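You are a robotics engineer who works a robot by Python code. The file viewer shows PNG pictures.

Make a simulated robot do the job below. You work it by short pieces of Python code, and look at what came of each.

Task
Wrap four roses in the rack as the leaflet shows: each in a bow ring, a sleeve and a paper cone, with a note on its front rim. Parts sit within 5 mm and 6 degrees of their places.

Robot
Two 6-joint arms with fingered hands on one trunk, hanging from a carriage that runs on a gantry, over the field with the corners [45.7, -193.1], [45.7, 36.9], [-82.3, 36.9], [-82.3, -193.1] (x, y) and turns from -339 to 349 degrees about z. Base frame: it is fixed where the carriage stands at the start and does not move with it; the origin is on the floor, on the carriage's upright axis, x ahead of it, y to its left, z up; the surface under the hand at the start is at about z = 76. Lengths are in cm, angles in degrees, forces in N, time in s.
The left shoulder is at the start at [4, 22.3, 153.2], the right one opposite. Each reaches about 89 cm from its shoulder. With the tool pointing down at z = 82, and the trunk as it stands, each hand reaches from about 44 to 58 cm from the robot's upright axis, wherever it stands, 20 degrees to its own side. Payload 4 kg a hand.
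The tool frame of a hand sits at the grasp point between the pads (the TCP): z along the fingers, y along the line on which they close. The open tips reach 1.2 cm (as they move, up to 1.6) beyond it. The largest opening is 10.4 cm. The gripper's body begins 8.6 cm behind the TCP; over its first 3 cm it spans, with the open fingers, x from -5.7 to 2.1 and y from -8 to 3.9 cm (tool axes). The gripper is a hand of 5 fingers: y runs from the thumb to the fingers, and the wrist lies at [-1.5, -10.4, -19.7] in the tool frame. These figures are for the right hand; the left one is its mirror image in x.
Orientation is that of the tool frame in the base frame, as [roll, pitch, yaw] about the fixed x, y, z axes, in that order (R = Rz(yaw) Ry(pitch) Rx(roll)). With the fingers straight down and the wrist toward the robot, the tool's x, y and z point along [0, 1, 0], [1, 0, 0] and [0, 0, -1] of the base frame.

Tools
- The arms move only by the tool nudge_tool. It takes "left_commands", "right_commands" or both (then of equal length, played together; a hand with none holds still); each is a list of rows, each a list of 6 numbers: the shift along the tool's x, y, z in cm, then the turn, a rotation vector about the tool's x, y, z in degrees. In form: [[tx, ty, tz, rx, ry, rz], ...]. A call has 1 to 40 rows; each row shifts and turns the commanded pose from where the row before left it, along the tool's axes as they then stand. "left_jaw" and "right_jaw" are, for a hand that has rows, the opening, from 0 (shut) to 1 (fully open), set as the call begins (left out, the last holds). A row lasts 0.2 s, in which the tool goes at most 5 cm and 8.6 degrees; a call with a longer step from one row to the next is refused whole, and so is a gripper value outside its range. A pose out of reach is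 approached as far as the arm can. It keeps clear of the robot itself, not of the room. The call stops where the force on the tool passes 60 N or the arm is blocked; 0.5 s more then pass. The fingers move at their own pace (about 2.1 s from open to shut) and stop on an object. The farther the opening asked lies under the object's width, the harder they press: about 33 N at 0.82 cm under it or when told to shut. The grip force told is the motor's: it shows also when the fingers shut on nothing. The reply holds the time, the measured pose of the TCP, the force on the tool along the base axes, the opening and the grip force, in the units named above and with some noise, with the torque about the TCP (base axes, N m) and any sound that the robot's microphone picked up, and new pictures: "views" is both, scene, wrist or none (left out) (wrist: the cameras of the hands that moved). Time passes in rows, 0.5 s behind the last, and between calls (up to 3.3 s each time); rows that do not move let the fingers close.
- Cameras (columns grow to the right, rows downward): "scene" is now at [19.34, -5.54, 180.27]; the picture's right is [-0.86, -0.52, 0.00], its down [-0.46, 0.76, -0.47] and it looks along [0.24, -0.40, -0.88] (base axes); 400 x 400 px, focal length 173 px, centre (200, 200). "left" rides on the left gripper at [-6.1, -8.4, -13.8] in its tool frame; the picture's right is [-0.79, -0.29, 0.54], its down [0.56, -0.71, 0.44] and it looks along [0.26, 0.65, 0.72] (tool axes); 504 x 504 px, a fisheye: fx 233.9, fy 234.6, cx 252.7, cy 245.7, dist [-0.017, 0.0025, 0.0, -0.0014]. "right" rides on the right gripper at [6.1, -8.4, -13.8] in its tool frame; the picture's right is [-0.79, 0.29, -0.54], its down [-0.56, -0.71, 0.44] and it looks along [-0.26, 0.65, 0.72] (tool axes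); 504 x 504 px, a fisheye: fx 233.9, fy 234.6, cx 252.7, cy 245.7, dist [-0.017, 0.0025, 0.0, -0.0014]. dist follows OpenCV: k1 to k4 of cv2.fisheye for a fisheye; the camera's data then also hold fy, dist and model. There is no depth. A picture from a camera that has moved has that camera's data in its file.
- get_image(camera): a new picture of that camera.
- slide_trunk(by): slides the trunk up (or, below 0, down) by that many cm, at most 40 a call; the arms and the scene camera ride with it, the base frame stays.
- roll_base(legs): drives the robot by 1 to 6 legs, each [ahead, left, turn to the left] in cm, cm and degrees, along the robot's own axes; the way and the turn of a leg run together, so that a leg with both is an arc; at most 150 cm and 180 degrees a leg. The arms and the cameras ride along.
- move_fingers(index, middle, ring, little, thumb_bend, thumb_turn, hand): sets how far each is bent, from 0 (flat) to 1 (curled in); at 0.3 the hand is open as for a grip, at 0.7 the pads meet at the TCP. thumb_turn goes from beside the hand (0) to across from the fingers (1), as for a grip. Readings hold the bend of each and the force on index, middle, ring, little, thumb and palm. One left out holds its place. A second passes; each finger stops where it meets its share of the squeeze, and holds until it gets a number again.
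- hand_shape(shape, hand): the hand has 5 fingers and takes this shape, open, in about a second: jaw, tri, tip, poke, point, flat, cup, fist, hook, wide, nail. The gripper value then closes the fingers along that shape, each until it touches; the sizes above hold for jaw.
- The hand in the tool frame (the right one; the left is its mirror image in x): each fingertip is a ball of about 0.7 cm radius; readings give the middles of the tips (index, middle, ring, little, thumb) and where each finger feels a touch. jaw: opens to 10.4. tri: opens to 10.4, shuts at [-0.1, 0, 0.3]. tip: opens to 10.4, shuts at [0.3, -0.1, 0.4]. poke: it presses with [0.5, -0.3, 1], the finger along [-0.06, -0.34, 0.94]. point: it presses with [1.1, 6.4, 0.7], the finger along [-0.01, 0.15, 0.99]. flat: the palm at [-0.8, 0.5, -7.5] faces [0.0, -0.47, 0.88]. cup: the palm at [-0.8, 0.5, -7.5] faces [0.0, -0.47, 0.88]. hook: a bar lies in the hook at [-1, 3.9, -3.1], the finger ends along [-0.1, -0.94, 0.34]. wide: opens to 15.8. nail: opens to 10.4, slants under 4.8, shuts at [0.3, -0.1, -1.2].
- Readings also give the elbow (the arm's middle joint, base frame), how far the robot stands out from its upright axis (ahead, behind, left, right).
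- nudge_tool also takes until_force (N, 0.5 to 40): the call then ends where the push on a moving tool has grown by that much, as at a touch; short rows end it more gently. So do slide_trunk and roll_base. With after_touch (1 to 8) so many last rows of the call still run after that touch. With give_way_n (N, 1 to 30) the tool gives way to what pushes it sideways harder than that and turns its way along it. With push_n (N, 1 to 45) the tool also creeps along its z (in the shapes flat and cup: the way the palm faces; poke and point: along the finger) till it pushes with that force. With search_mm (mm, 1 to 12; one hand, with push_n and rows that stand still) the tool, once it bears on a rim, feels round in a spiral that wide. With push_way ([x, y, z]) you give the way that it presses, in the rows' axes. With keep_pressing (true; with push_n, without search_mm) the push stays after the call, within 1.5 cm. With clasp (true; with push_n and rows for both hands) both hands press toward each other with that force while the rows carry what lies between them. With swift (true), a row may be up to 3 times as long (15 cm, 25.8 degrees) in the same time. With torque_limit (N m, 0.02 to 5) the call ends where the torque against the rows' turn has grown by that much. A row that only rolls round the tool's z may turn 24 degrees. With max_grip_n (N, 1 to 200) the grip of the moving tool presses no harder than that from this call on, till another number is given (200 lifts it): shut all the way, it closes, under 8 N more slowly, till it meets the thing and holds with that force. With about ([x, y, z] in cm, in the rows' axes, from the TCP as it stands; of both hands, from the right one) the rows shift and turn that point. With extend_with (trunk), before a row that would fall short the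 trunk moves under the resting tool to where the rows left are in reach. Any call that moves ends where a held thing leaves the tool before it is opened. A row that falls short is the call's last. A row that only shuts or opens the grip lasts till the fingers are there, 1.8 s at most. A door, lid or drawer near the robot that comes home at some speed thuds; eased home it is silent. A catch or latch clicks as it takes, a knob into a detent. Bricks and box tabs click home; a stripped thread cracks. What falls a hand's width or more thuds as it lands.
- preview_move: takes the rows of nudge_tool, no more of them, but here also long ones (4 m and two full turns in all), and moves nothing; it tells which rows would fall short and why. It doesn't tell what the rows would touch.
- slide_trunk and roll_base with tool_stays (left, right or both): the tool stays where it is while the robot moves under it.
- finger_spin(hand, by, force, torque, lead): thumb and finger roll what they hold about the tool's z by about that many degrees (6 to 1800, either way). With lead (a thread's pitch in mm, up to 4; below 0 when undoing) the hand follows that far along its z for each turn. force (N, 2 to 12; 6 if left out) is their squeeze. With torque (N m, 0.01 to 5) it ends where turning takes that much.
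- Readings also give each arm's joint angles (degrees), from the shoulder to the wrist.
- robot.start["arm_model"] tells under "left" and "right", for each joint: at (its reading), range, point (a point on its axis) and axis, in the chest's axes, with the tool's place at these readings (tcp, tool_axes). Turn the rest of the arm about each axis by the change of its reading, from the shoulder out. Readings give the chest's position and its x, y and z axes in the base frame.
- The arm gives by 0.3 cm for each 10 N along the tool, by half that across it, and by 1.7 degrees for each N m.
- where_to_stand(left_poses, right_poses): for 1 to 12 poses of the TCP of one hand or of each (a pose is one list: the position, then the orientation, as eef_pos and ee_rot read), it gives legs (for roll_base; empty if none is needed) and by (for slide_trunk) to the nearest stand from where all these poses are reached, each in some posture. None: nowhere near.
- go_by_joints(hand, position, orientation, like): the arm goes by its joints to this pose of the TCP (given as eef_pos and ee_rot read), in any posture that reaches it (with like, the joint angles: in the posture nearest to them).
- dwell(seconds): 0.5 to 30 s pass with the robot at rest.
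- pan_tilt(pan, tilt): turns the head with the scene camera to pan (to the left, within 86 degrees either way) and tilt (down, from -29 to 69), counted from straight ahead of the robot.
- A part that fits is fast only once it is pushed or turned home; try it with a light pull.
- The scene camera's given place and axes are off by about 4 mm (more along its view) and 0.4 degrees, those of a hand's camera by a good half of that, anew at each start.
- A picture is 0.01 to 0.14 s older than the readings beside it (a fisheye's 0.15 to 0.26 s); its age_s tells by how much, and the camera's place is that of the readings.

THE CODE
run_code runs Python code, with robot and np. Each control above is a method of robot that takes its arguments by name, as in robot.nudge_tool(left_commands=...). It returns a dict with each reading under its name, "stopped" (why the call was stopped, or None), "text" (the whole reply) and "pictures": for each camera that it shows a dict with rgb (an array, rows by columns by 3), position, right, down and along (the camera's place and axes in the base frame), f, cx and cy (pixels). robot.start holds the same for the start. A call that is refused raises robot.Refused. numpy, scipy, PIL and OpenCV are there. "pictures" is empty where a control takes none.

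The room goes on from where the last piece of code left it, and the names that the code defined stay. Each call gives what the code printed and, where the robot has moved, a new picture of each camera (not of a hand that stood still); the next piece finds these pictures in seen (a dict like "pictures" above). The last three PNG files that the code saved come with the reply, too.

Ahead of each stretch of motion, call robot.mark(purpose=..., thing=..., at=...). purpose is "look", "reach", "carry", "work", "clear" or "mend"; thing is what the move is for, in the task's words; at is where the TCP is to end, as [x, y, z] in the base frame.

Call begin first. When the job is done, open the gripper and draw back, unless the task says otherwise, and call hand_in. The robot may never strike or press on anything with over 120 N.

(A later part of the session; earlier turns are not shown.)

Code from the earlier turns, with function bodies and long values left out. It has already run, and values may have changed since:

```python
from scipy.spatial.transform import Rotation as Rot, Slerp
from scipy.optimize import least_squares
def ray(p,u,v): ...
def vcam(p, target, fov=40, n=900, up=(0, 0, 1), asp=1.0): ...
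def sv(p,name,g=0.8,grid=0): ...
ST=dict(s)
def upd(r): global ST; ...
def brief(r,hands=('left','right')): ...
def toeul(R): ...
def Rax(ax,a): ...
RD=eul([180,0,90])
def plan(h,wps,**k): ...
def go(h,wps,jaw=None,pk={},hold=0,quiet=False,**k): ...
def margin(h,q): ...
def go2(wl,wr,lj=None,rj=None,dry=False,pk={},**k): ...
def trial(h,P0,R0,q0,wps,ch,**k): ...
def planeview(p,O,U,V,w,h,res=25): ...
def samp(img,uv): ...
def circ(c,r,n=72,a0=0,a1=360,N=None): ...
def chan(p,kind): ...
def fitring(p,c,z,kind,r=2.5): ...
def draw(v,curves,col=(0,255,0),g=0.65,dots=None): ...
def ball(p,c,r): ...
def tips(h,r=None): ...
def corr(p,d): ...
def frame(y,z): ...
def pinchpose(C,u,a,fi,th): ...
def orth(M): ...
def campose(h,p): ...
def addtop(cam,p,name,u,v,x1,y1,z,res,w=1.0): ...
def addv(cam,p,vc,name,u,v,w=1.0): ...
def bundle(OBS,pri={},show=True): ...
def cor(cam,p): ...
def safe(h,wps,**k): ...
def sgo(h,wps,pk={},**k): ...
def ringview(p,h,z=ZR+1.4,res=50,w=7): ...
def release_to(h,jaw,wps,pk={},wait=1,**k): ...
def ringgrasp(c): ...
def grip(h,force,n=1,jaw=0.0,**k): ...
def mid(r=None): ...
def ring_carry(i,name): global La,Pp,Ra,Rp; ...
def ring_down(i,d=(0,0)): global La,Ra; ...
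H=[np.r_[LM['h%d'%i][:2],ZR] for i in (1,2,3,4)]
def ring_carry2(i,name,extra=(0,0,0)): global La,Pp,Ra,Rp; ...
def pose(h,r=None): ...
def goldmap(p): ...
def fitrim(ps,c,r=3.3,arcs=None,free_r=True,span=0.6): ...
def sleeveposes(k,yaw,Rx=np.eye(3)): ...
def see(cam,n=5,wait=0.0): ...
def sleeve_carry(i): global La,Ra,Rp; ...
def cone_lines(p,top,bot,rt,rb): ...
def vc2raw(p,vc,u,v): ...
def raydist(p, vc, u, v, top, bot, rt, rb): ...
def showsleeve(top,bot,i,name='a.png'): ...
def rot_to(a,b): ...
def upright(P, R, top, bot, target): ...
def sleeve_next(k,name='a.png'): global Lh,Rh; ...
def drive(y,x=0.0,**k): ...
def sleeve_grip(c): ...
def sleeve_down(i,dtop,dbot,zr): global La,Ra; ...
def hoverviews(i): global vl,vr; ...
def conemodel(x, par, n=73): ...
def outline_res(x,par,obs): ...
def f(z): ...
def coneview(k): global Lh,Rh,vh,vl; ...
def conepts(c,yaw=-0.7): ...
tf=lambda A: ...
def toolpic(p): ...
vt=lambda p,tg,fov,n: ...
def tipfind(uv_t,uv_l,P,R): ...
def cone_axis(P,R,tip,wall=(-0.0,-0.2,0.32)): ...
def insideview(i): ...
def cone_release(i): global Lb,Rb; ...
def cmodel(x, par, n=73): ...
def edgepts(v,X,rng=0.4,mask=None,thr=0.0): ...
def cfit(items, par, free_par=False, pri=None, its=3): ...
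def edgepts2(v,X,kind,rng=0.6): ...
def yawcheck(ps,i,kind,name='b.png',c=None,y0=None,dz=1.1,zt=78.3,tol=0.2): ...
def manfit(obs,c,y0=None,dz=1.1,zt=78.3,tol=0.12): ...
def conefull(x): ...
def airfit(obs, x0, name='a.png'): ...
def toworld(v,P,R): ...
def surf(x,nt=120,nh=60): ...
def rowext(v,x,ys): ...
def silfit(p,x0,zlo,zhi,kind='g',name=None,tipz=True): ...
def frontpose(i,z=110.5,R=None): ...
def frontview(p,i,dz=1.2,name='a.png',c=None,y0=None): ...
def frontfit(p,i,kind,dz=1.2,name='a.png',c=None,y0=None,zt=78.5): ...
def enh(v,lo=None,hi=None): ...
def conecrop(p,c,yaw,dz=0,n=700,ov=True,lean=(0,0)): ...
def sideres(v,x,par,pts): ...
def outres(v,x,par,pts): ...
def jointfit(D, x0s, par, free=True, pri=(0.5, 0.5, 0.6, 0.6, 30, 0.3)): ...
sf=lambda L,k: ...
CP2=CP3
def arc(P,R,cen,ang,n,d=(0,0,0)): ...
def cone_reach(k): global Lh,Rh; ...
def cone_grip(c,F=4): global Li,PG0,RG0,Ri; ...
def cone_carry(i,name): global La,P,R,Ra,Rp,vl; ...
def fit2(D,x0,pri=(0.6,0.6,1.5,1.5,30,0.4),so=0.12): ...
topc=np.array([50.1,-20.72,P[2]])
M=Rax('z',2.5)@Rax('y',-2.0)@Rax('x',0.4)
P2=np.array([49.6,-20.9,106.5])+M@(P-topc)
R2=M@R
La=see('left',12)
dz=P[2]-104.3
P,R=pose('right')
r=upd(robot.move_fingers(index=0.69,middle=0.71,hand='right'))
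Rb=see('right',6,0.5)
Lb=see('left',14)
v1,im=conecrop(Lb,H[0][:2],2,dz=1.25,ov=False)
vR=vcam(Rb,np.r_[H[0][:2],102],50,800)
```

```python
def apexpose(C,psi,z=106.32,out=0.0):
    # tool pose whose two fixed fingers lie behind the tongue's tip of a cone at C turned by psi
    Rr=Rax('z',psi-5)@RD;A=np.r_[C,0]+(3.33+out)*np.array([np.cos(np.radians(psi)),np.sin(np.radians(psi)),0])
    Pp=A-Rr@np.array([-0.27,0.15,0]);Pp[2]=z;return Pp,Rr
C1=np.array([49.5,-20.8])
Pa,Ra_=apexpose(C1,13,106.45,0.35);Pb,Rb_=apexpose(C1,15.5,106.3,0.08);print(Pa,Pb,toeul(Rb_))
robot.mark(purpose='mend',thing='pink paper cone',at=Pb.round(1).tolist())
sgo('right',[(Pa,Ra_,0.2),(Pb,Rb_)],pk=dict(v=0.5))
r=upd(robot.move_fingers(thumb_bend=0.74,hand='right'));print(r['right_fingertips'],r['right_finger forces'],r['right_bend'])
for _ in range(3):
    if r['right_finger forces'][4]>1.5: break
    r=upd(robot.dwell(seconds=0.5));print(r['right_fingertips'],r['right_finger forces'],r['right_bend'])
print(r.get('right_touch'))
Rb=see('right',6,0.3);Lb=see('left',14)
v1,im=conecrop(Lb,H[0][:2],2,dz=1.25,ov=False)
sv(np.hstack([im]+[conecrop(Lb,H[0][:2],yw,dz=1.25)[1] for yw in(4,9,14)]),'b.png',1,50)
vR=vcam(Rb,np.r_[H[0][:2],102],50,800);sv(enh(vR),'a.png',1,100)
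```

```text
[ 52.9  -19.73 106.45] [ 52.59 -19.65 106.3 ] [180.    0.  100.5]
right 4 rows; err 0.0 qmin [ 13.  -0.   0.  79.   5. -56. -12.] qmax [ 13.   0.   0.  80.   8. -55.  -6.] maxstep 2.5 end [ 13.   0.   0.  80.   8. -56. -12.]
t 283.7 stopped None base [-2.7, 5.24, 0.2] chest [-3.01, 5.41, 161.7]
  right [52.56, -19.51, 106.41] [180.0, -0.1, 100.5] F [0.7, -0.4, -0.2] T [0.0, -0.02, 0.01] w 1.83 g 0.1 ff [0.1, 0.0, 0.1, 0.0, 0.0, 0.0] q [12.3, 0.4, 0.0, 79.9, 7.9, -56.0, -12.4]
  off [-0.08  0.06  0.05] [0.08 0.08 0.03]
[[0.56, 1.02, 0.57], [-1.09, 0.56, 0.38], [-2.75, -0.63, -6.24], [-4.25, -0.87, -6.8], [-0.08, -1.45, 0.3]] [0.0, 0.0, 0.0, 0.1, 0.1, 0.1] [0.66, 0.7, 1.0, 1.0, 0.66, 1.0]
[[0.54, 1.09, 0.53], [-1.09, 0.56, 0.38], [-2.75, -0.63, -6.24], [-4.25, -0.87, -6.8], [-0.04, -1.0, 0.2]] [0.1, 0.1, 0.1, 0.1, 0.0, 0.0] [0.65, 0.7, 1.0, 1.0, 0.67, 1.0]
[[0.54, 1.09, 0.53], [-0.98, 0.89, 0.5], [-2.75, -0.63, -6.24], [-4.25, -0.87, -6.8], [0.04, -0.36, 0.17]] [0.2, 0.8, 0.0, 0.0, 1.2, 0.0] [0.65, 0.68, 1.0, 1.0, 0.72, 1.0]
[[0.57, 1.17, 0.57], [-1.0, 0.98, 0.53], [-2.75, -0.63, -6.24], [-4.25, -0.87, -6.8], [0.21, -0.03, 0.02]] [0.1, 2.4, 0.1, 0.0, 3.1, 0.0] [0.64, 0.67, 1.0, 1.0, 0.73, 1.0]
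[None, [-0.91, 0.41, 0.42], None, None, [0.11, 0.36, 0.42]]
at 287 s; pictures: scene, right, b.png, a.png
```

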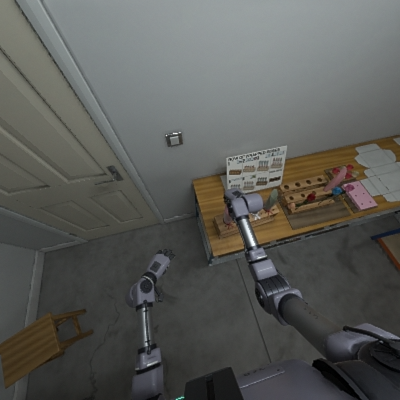

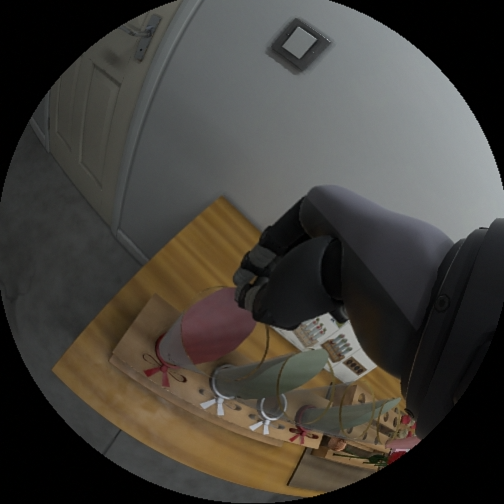

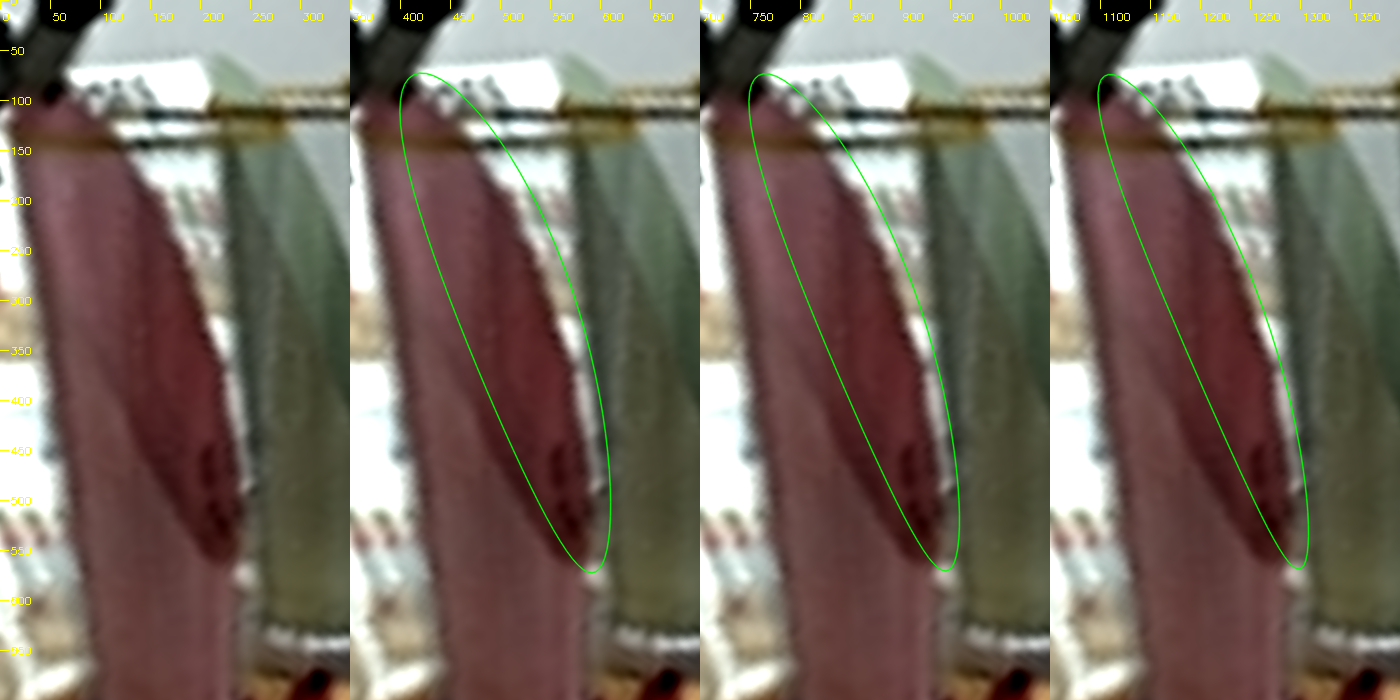

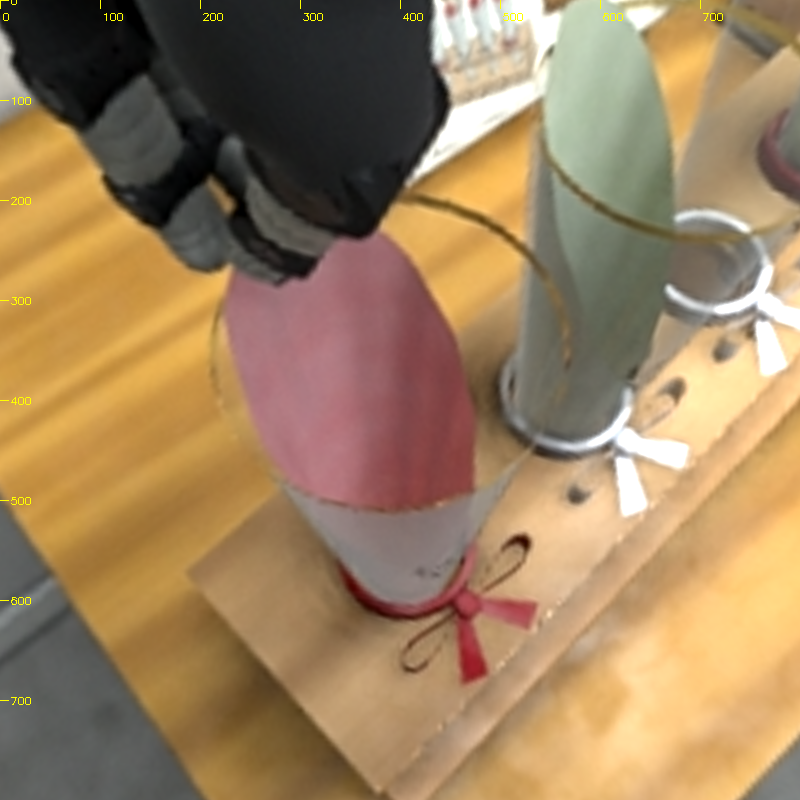

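```python
def rimfit(v,pts,z=105.0,r=3.5):
    X=[]
    for u in pts:
        d=ray(v,*u);X.append(v['position']+d*(z-v['position'][2])/d[2])
    X=np.array(X)[:,:2];o=least_squares(lambda c:np.linalg.norm(X-c[:2],axis=1)-c[2],np.r_[X.mean(0),r],loss='soft_l1',f_scale=0.05);return o.x,np.std(o.fun)
print(rimfit(vR,[(212,345),(222,300),(405,197),(460,208),(510,238),(550,285),(568,340),(560,395),(535,440),(480,490),(420,510),(350,510),(290,487),(240,440),(218,395)]),H[0])
oL=sf([(95,112),(135,165),(165,215),(195,280),(215,345),(230,420),(237,490),(100,350),(122,415),(150,480),(185,540),(215,565)],0)
sL=sf([(15,130),(28,220),(45,340),(62,460),(78,580),(88,660),(236,580),(232,660)],0)
xs,p_,im=jointfit([(0,v1,oL,sL)],[[H[0][0]+0.4,H[0][1]+0.3,2,1,5,1.25]],CP2,False,pri=(0.5,0.5,1.5,1.5,30,0.3))
sv(im,'a.png',1,50)
print(pose('right')[0])
```

```text
(array([ 49.67, -20.67,   3.57]), np.float64(0.021326794810378212)) [ 49.57 -20.87  87.98]
[ 50.18 -20.56   1.79   0.73   3.34   1.26] sd yaw 1.31
par [ 2.71  0.09 98.66  6.27  0.03] rms 0.65
[ 52.46 -19.62 106.39]
at 287 s; pictures: a.png
```

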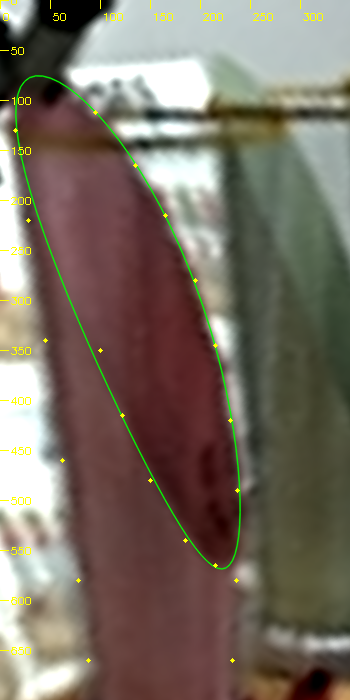

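```python
P,R=pose('right')
go('right',[(P+[-0.42,-0.1,0.08],R)],pk=dict(v=0.3))
robot.mark(purpose='clear',thing='pink paper cone',at=(P+[0,0,2.5]).round(1).tolist())
r=upd(robot.move_fingers(index=0.6,middle=0.62,thumb_bend=0.6,hand='right'));print(r['right_fingertips'],r['right_finger forces'],r['right_bend'])
Rb=see('right',6,0.5);Lb=see('left',14)
v1,im=conecrop(Lb,H[0][:2],2,dz=1.25,ov=False)
sv(np.hstack([im]+[conecrop(Lb,H[0][:2]+[0.2,0.15],yw,dz=1.25)[1] for yw in(-1,4,9)]),'b.png',1,50)
vR=vcam(Rb,np.r_[H[0][:2],102],50,800);sv(enh(vR),'a.png',1,100)
```

```text
t 287.6 stopped None base [-2.7, 5.24, 0.2] chest [-3.0, 5.4, 161.7]
  right [52.18, -19.72, 106.49] [180.0, -0.1, 100.5] F [0.2, -0.9, 1.6] T [-0.01, -0.03, 0.0] w 0.0 g 1.2 ff [0.0, 1.5, 0.1, 0.0, 2.5, 0.0] q [11.6, 0.5, 0.0, 81.1, 8.0, -56.4, -12.3]
   right_touch [None, [-0.79, 0.26, 0.48], None, None, [0.14, 0.5, 0.51]]
  off [ 0.13 -0.02  0.02] [ 0.03 -0.08 -0.07]
[[0.67, 1.48, 0.51], [-1.03, 1.36, 0.42], [-2.75, -0.63, -6.24], [-4.25, -0.87, -6.8], [-0.12, -1.06, 0.21]] [0.0, 0.1, 0.1, 0.0, 0.0, 0.0] [0.62, 0.64, 1.0, 1.0, 0.66, 1.0]
at 289 s; pictures: scene, right, b.png, a.png
```

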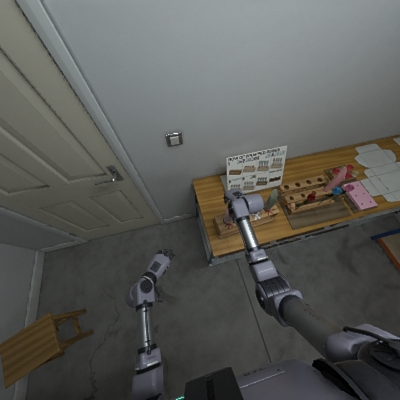

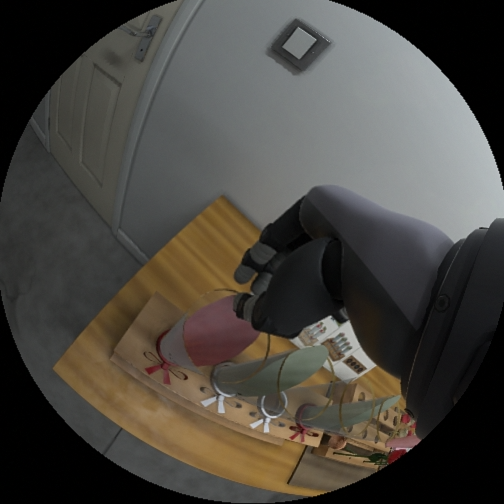

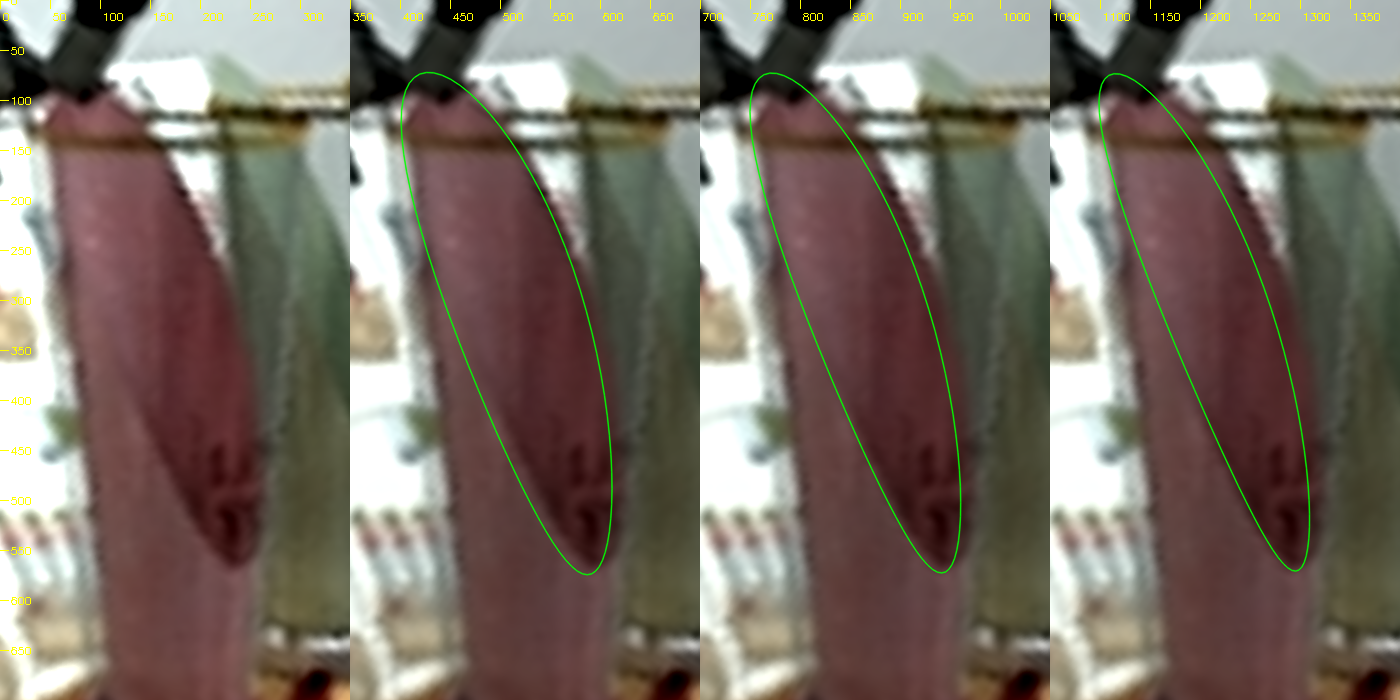

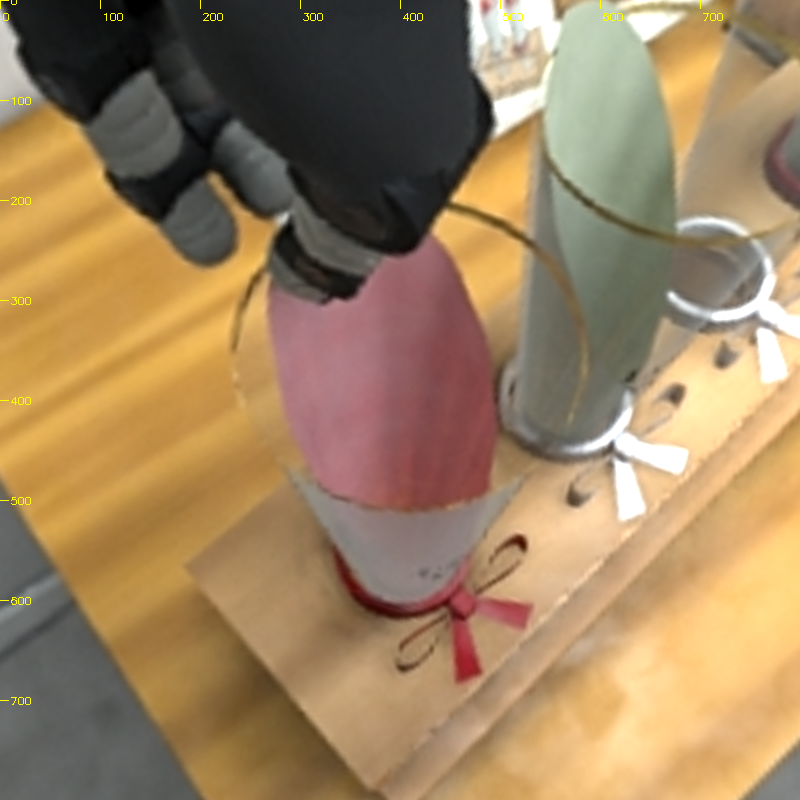

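```python
Lb=see('left',30)
v1,im=conecrop(Lb,H[0][:2],2,dz=1.25,ov=False)
oL=sf([(115,100),(150,145),(185,195),(212,250),(235,315),(250,380),(259,450),(258,520),(118,365),(135,410),(160,462),(190,520),(215,558),(238,567)],0)
sL=sf([(47,125),(55,220),(68,330),(82,440),(93,550),(103,660),(255,590),(250,660)],0)
xs,p_,im2=jointfit([(0,v1,oL,sL)],[[H[0][0]+0.2,H[0][1]+0.15,0,0,3,1.25]],CP2,False,pri=(0.5,0.5,0.6,0.6,30,0.3))
a=v1['rgb'].astype(float)[:,175:525]
ch=np.clip((a[...,0]-a[...,1])/(a.sum(2)+20)*1000+60,0,255).astype(np.uint8)
lu=np.clip((a.mean(2)-30)*4,0,255).astype(np.uint8)
sv(np.hstack([im,im2,np.dstack([ch]*3),np.dstack([lu]*3)]),'a.png',1,50)
print(ST['right_fingertips'])
```

```text
[ 49.79 -20.98   0.62   0.19  -0.15   1.21] sd yaw 1.08
par [ 2.71  0.09 98.66  6.27  0.03] rms 0.62
[[0.67, 1.48, 0.51], [-1.03, 1.36, 0.42], [-2.75, -0.63, -6.24], [-4.25, -0.87, -6.8], [-0.12, -1.06, 0.21]]
at 289 s; pictures: a.png
```

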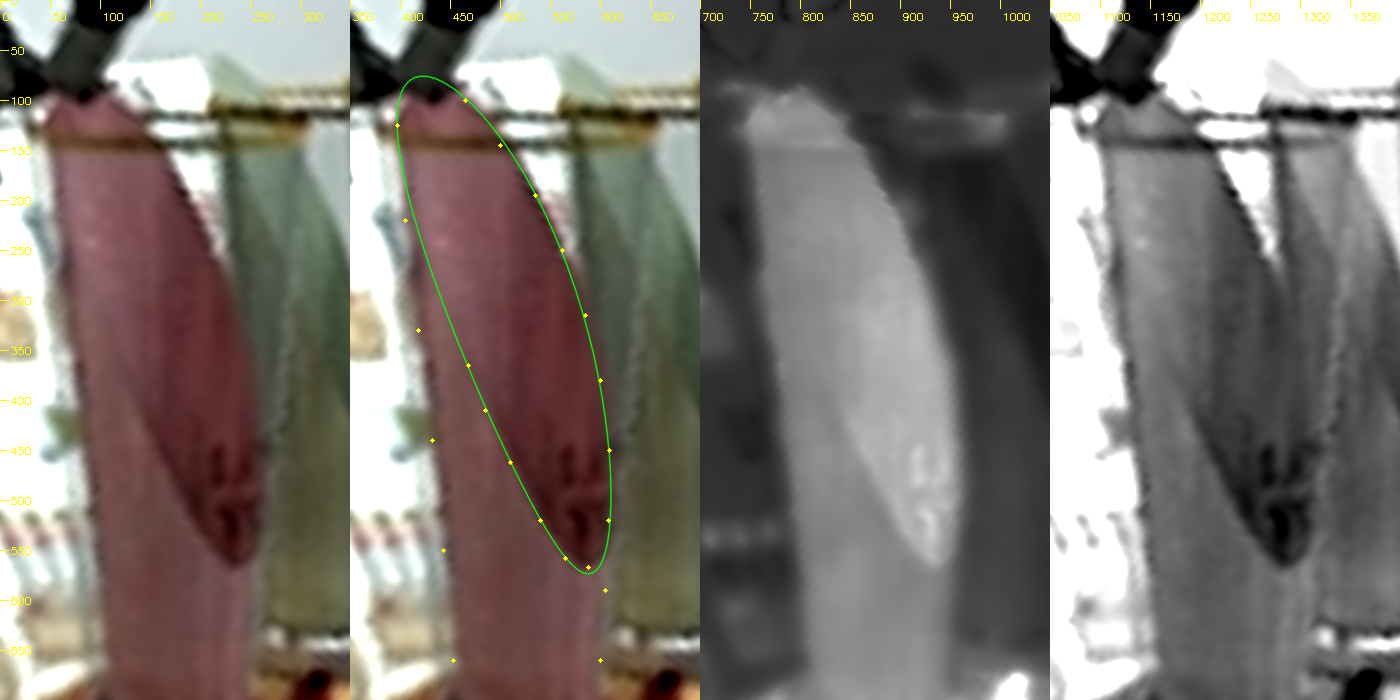

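```python
GAM=28.0;PM=np.array([0.3,-0.15,0.38])
def tippose(A,psi,z):
    Rr=Rax('z',psi-GAM)@RD;Pp=np.r_[A[:2],0]-Rr@PM;Pp[2]=z;return Pp,Rr
A1=np.array([52.9,-21.1])
P,R=pose('right');Pa,Ra_=tippose(A1,-1,108.6)
robot.mark(purpose='mend',thing='pink paper cone',at=[Pa[0].round(1),Pa[1].round(1),106.4])
sgo('right',[(P+[0,0,1.8],R,0.5),(Pa,Ra_)],pk=dict(v=1.5),max_grip_n=200)
r=upd(robot.hand_shape(shape='tip',hand='right'));print(r['right_fingertips'])
Rb=see('right',8,0.5);Lb=see('left',20)
v1,im=conecrop(Lb,H[0][:2],2,dz=1.25,ov=False)
sv(np.hstack([im]+[conecrop(Lb,H[0][:2]+[0.2,0.15],yw,dz=1.25)[1] for yw in(-1,4)]),'b.png',1,50)
vR=vcam(Rb,np.r_[H[0][:2],102],50,800);sv(draw(enh(vR),[cmodel([H[0][0],H[0][1],0,0,-1,1.25],CP2),circ(np.r_[H[0][:2],105],3.52)],g=1),'a.png',1,100)
```

```text
right 9 rows; err 0.0 qmin [ 11.  -6.   0.  77. -27. -59. -12.] qmax [ 13.   0.   0.  84.   8. -57.  37.] maxstep 8.2 end [ 13.  -6.   0.  77. -27. -59.  37.]
t 291.2 stopped None base [-2.7, 5.24, 0.2] chest [-3.01, 5.4, 161.7]
  right [52.9, -21.35, 108.45] [180.0, 0.0, 61.0] F [-0.3, -0.1, 0.5] T [0.0, -0.01, 0.04] w 2.66 g 0.0 ff [0.0, 0.1, 0.1, 0.0, 0.0, 0.1] q [13.3, -6.2, 0.0, 76.5, -27.2, -58.8, 36.8]
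  off [-0.01  0.12 -0.14] [-0.05  0.05 -0.05]
[[1.07, 5.54, 0.4], [-0.99, -0.41, -4.31], [-2.6, -0.79, -5.65], [-4.22, -1.04, -6.2], [0.03, -5.79, 0.21]]
at 292 s; pictures: scene, right, b.png, a.png
```

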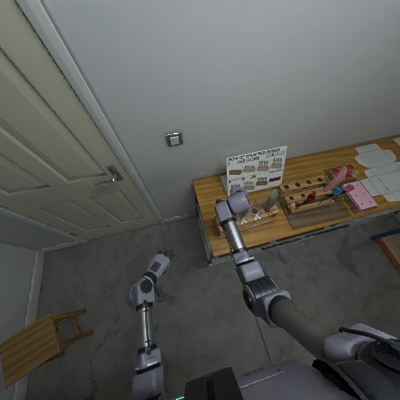

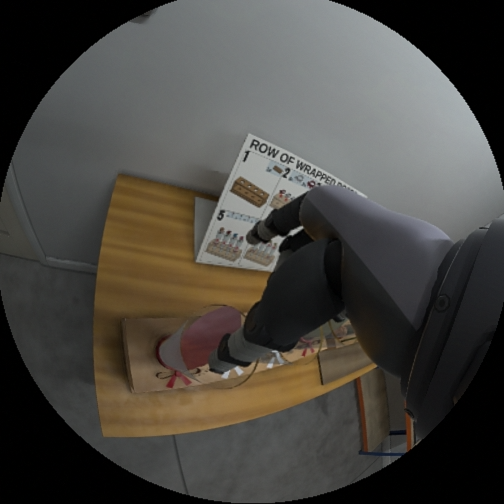

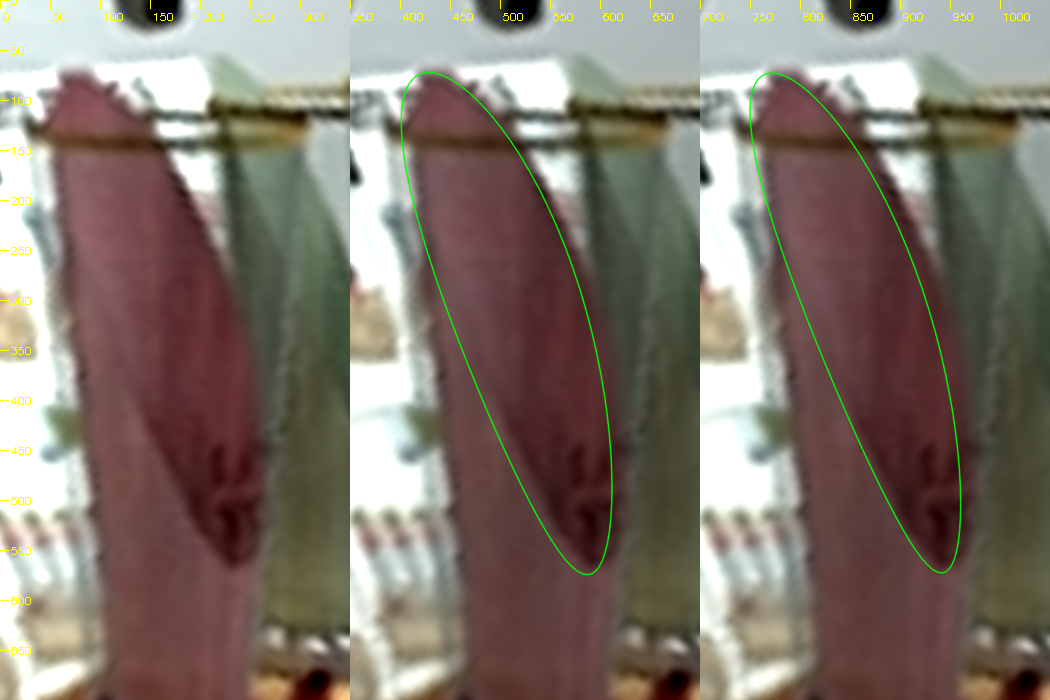

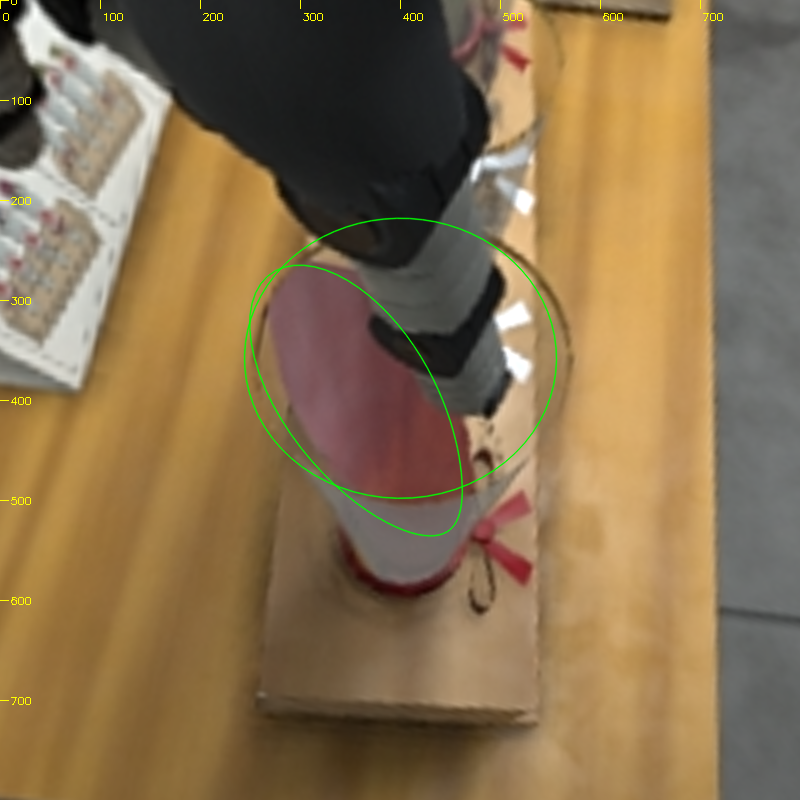

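```python
A1=np.array([52.58,-20.92]);Pa,Ra_=tippose(A1,0.5,106.4)
P,R=pose('right')
rw=plan('right',[(Pa,Ra_)],v=0.6)[1]
r=upd(robot.nudge_tool(right_commands=[[0]*6]*3+rw,right_jaw=0.14));brief(r,('right',));print(r['right_fingertips'])
r=grip('right',2.5,n=4);print(r['right_fingertips'])
def sidecheck(i,yws=(-1,4,9),off=(0.2,0.15),dz=1.25,wait=0.5):
    global Rb,Lb,v1,vR
    Rb=see('right',8,wait);Lb=see('left',24)
    v1,im=conecrop(Lb,H[i][:2],2,dz=dz,ov=False)
    sv(np.hstack([im]+[conecrop(Lb,H[i][:2]+off,yw,dz=dz)[1] for yw in yws]),'b.png',1,50)
    vR=vcam(Rb,np.r_[H[i][:2],102],50,800);sv(draw(enh(vR),[cmodel([H[i][0],H[i][1],0,0,4.4,dz],CP2),circ(np.r_[H[i][:2],105],3.52)],g=1),'a.png',1,100)
sidecheck(0)
```

```text
t 295.8 stopped None base [-2.7, 5.24, 0.2] chest [-3.0, 5.41, 161.7]
  right [52.55, -21.13, 106.49] [-179.9, 0.2, 62.6] F [-0.1, -1.1, -0.2] T [0.01, 0.02, -0.02] w 1.2 g 0.0 ff [0.0, 0.0, 0.1, 0.1, 0.1, 0.1] q [12.8, -5.7, 0.0, 73.5, -26.8, -55.1, 36.7]
[[0.67, 1.45, 0.4], [-1.03, -0.39, -4.69], [-2.65, -0.76, -5.43], [-4.22, -1.04, -6.2], [-0.02, -1.48, 0.26]]
t 297.2 stopped None base [-2.7, 5.24, 0.2] chest [-2.99, 5.4, 161.71]
  right [52.61, -21.27, 106.44] [-180.0, 0.2, 62.6] F [0.3, -0.3, 2.0] T [-0.03, 0.0, 0.0] w 0.0 g 3.1 ff [3.7, 0.0, 0.0, 0.1, 4.2, 0.1] q [12.8, -5.7, 0.0, 73.6, -26.8, -55.2, 36.7]
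   left_mean force [0.08, -0.05, 0.02]
   right_mean force [0.11, 0.15, 0.62]
   right_touch [[0.3, -0.18, 0.55], None, None, None, [0.18, -0.16, 0.57]]
[[0.61, 0.21, 0.44], [-0.93, -0.47, -5.21], [-2.56, -0.55, -6.02], [-4.19, -0.9, -6.55], [-0.09, -0.75, 0.38]]
at 297 s; pictures: scene, right, b.png, a.png
```

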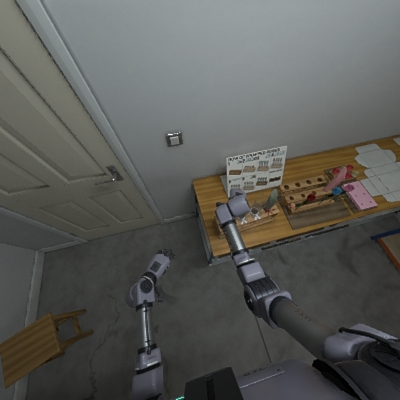

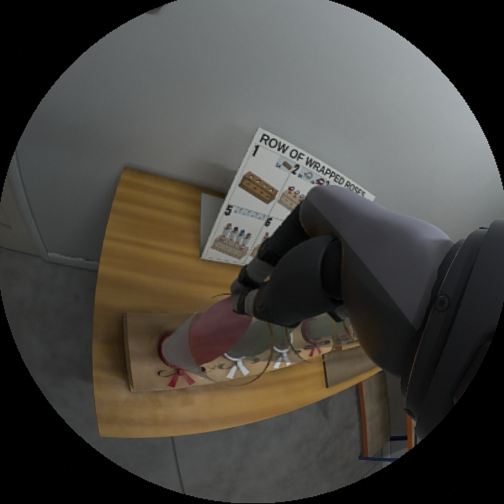

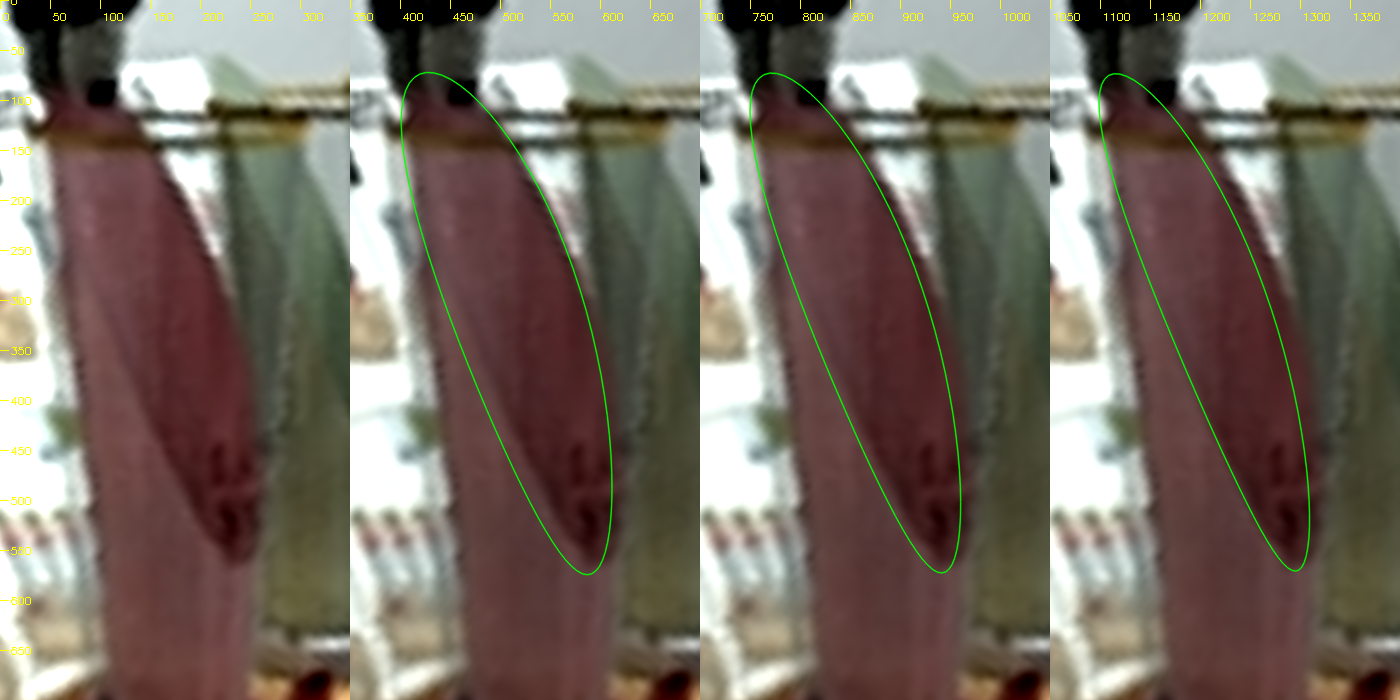

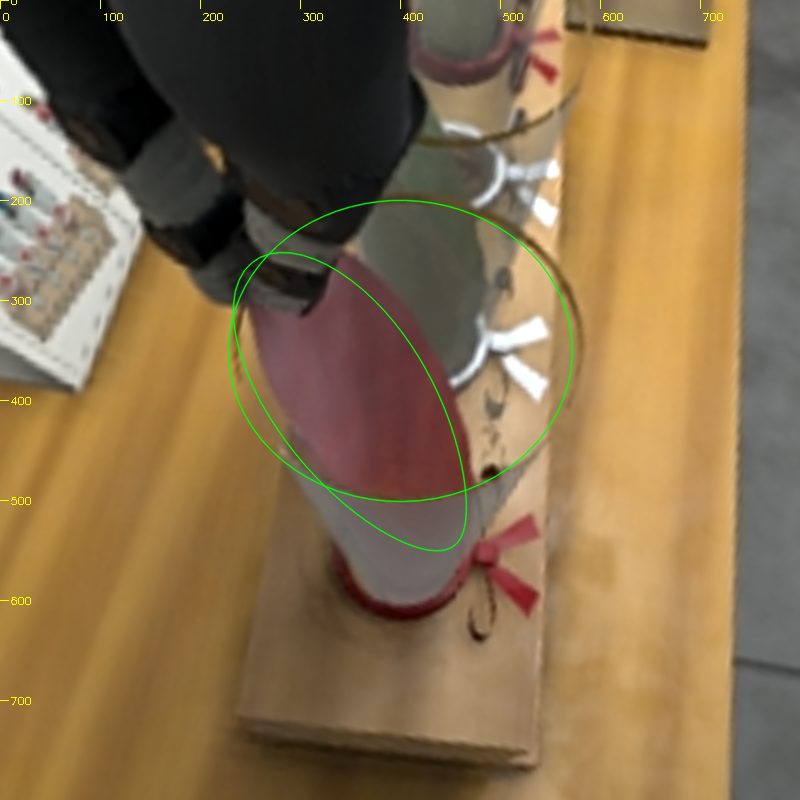

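```python
P,R=pose('right');print(P,toeul(R))
robot.mark(purpose='work',thing='pink paper cone',at=(P+[0.2,0.26,0]).round(1).tolist())
cen=np.array([49.25,-20.92,P[2]])
# relative rows, so that the noise of the reading does not enter
def relrows(P,R,poses):
    out=[];p,r_=P,R
    for q,s in poses:
        out.append(np.r_[r_.T@(q-p),np.degrees(Rot.from_matrix(r_.T@s).as_rotvec())].tolist());p,r_=q,s
    return out
r=upd(robot.nudge_tool(right_commands=relrows(P,R,arc(P,R,cen,4.5,4,(0.2,0,0.08)))));brief(r,('right',));print(r['right_fingertips'])
sidecheck(0)
```

```text
[ 52.61 -21.28 106.47] [-179.98    0.18   62.57]
t 298.3 stopped None base [-2.7, 5.24, 0.2] chest [-2.98, 5.4, 161.71]
  right [53.03, -21.01, 106.77] [-180.0, -0.1, 67.0] F [0.2, -0.1, 3.5] T [0.02, 0.0, -0.02] w 0.0 g 2.4 ff [5.4, 0.0, 0.0, 0.0, 0.0, 0.1] q [12.8, -5.1, 0.0, 74.5, -22.9, -54.3, 31.0]
   right_touch [[0.43, -0.2, 0.61], None, None, None, None]
[[0.48, -0.07, 0.25], [-0.93, -0.47, -5.21], [-2.56, -0.55, -6.02], [-4.19, -0.9, -6.55], [-0.13, -0.5, 0.3]]
at 298 s; pictures: scene, right, b.png, a.png
```

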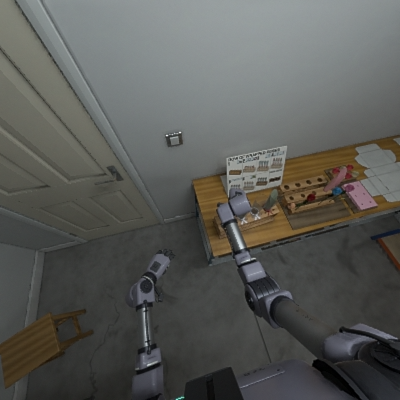

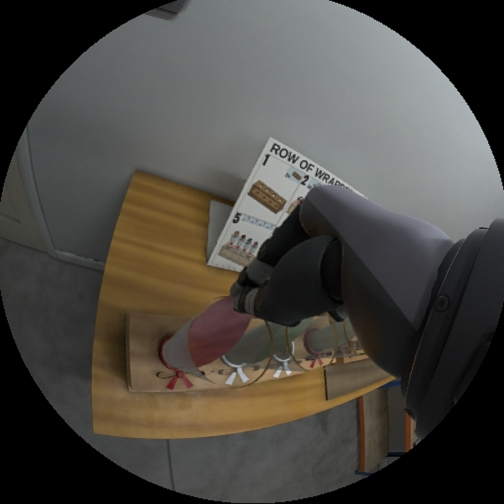

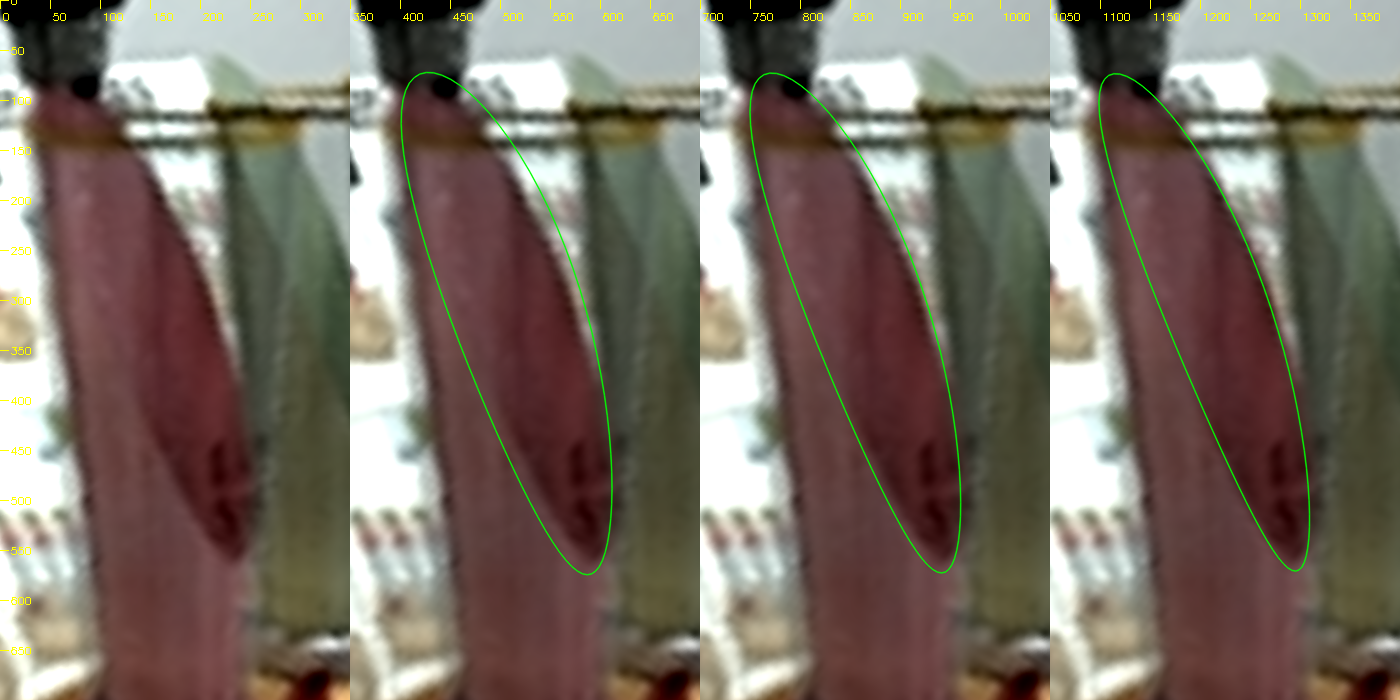

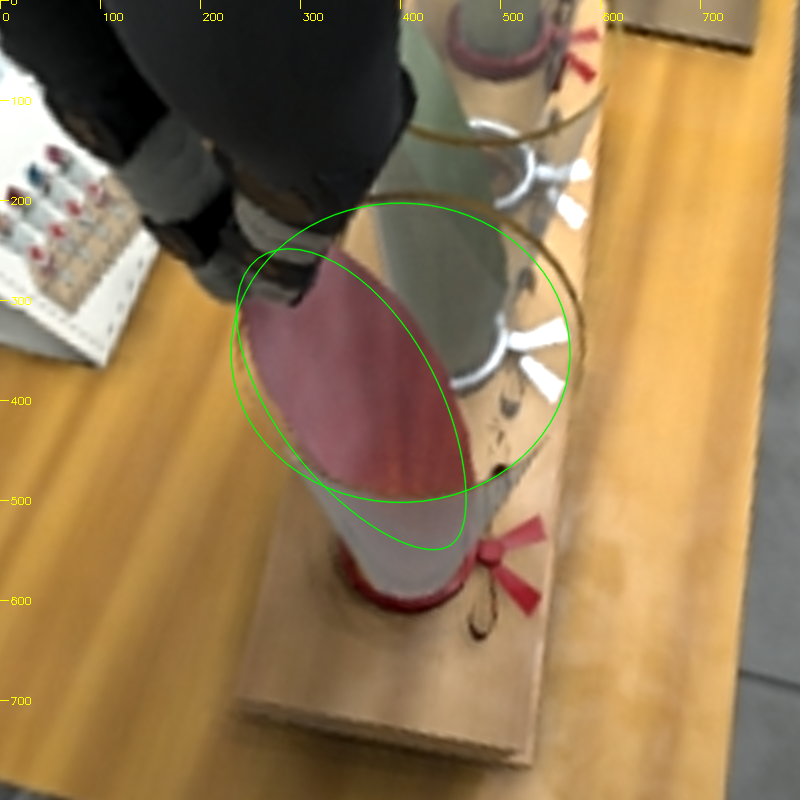

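```python
def sidefit(i,far,near,sides,dz=1.25):
    xs,p_,im2=jointfit([(0,v1,sf(far+near,0),sf(sides,0))],[[H[i][0]+0.2,H[i][1]+0.15,0,0,4,dz]],CP2,False,pri=(0.5,0.5,0.8,0.8,30,0.3))
    a=v1['rgb'].astype(float)[:,175:525]
    ch=np.clip((a[...,0]-a[...,1])/(a.sum(2)+20)*1000+60,0,255).astype(np.uint8)
    lu=np.clip((a.mean(2)-30)*4,0,255).astype(np.uint8)
    sv(np.hstack([draw(enh(v1),[],g=1)[:,175:525],im2,np.dstack([ch]*3),np.dstack([lu]*3)]),'a.png',1,50);return xs[0]
x=sidefit(0,[(110,110),(140,160),(170,215),(200,280),(222,345),(238,410),(248,480)],[(138,405),(160,455),(190,510),(215,548),(235,560)],[(33,115),(45,210),(58,310),(72,420),(88,540),(98,660),(246,570),(243,650)])
```

```text
[ 50.08 -21.     0.74   0.65   7.66   1.25] sd yaw 1.18
par [ 2.71  0.09 98.66  6.27  0.03] rms 0.64
at 298 s; pictures: a.png
```

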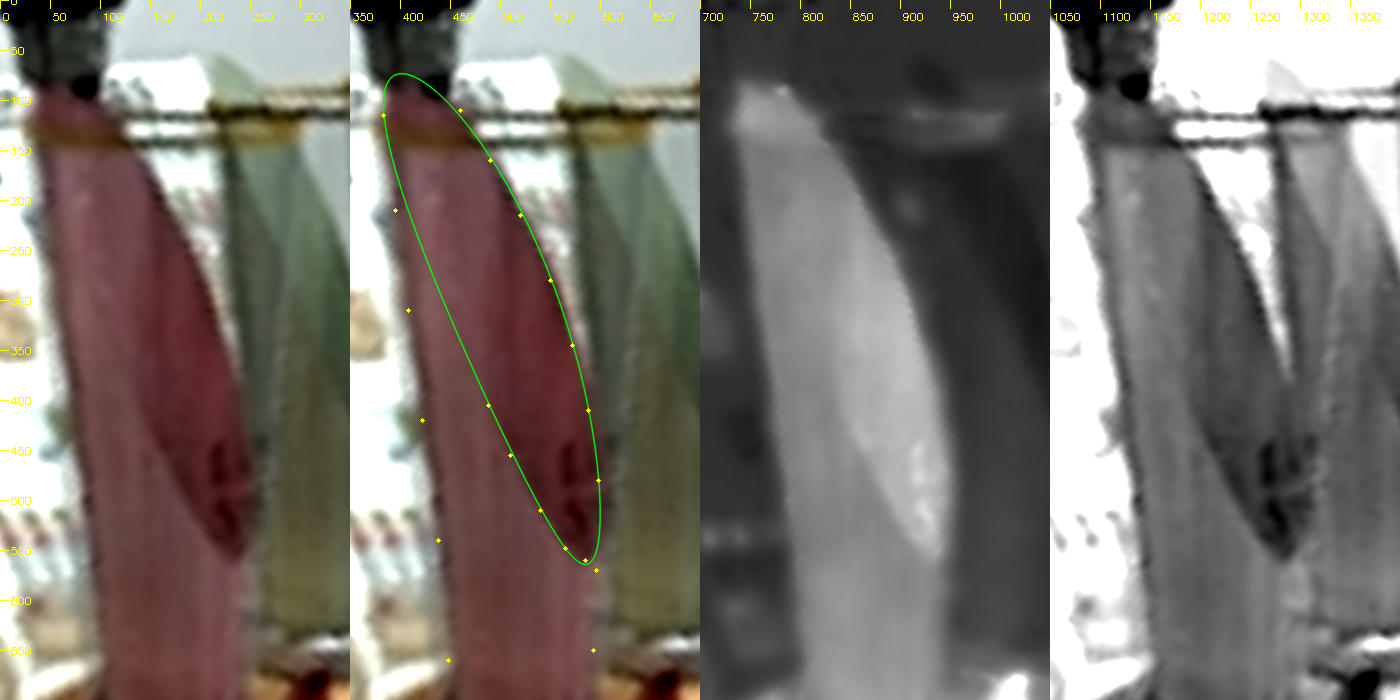

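```python
P,R=pose('right');cen=np.array([49.5,-20.9,P[2]])
robot.mark(purpose='clear',thing='pink paper cone',at=(P+[0,0,1.5]).round(1).tolist())
ps=arc(P,R,cen,-1.5,2);pe,re=ps[-1];ps+=[(pe+[0,0,0.35],re),(pe+[0,0,0.8],re)]
r=upd(robot.nudge_tool(right_commands=relrows(P,R,ps)));brief(r,('right',))
assert r['right_finger forces'][4]<1
GAM=34.0;PM=np.array([0.27,-0.22,0.4])
A2=H[1][:2]+3.35*np.array([np.cos(np.radians(12)),np.sin(np.radians(12))])
Pa,Ra_=tippose(A2,12,108.0)
robot.mark(purpose='mend',thing='green paper cone',at=[Pa[0].round(1),Pa[1].round(1),106.2])
P,R=pose('right')
sgo('right',[(P+[0.1,-1,1.2],R,0.8),(Pa+[0,1.5,0.6],Ra_,0.8),(Pa,Ra_)],jaw=0.16,pk=dict(v=2),max_grip_n=200)
sidecheck(1,yws=(4,9,14))
v0,im0=conecrop(Lb,H[0][:2],2,dz=1.25,ov=False);sv(np.hstack([im0,conecrop(Lb,H[0][:2]+[0.35,0.1],6,dz=1.25)[1]]),'c.png',1,50)
```

```text
t 299.5 stopped None base [-2.7, 5.24, 0.2] chest [-3.01, 5.41, 161.7]
  right [52.78, -21.16, 107.36] [179.9, -0.1, 65.6] F [-0.4, 0.3, 0.4] T [0.0, -0.02, 0.05] w 0.0 g 1.9 ff [0.1, 0.0, 0.0, 0.0, 0.0, 0.0] q [12.6, -5.4, 0.0, 75.9, -23.7, -55.9, 32.0]
right 7 rows; err 0.0 qmin [ 13.  -5.   0.  75. -23. -58.  26.] qmax [ 14.   5.   0.  78. -10. -56.  32.] maxstep 3.1 end [ 14.   5.   0.  75. -10. -56.  26.]
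t 301.8 stopped None base [-2.7, 5.24, 0.2] chest [-3.0, 5.41, 161.7]
  right [53.57, -29.51, 107.95] [180.0, -0.1, 67.7] F [-1.0, -0.5, 0.2] T [0.04, -0.03, -0.01] w 1.76 g 0.0 ff [0.0, 0.1, 0.0, 0.0, 0.0, 0.0] q [14.3, 5.5, 0.0, 75.4, -9.9, -55.6, 26.0]
  off [-0.04 -0.05 -0.06] [ 0.06 -0.02 -0.28]
at 302 s; pictures: scene, right, b.png, a.png, c.png
```

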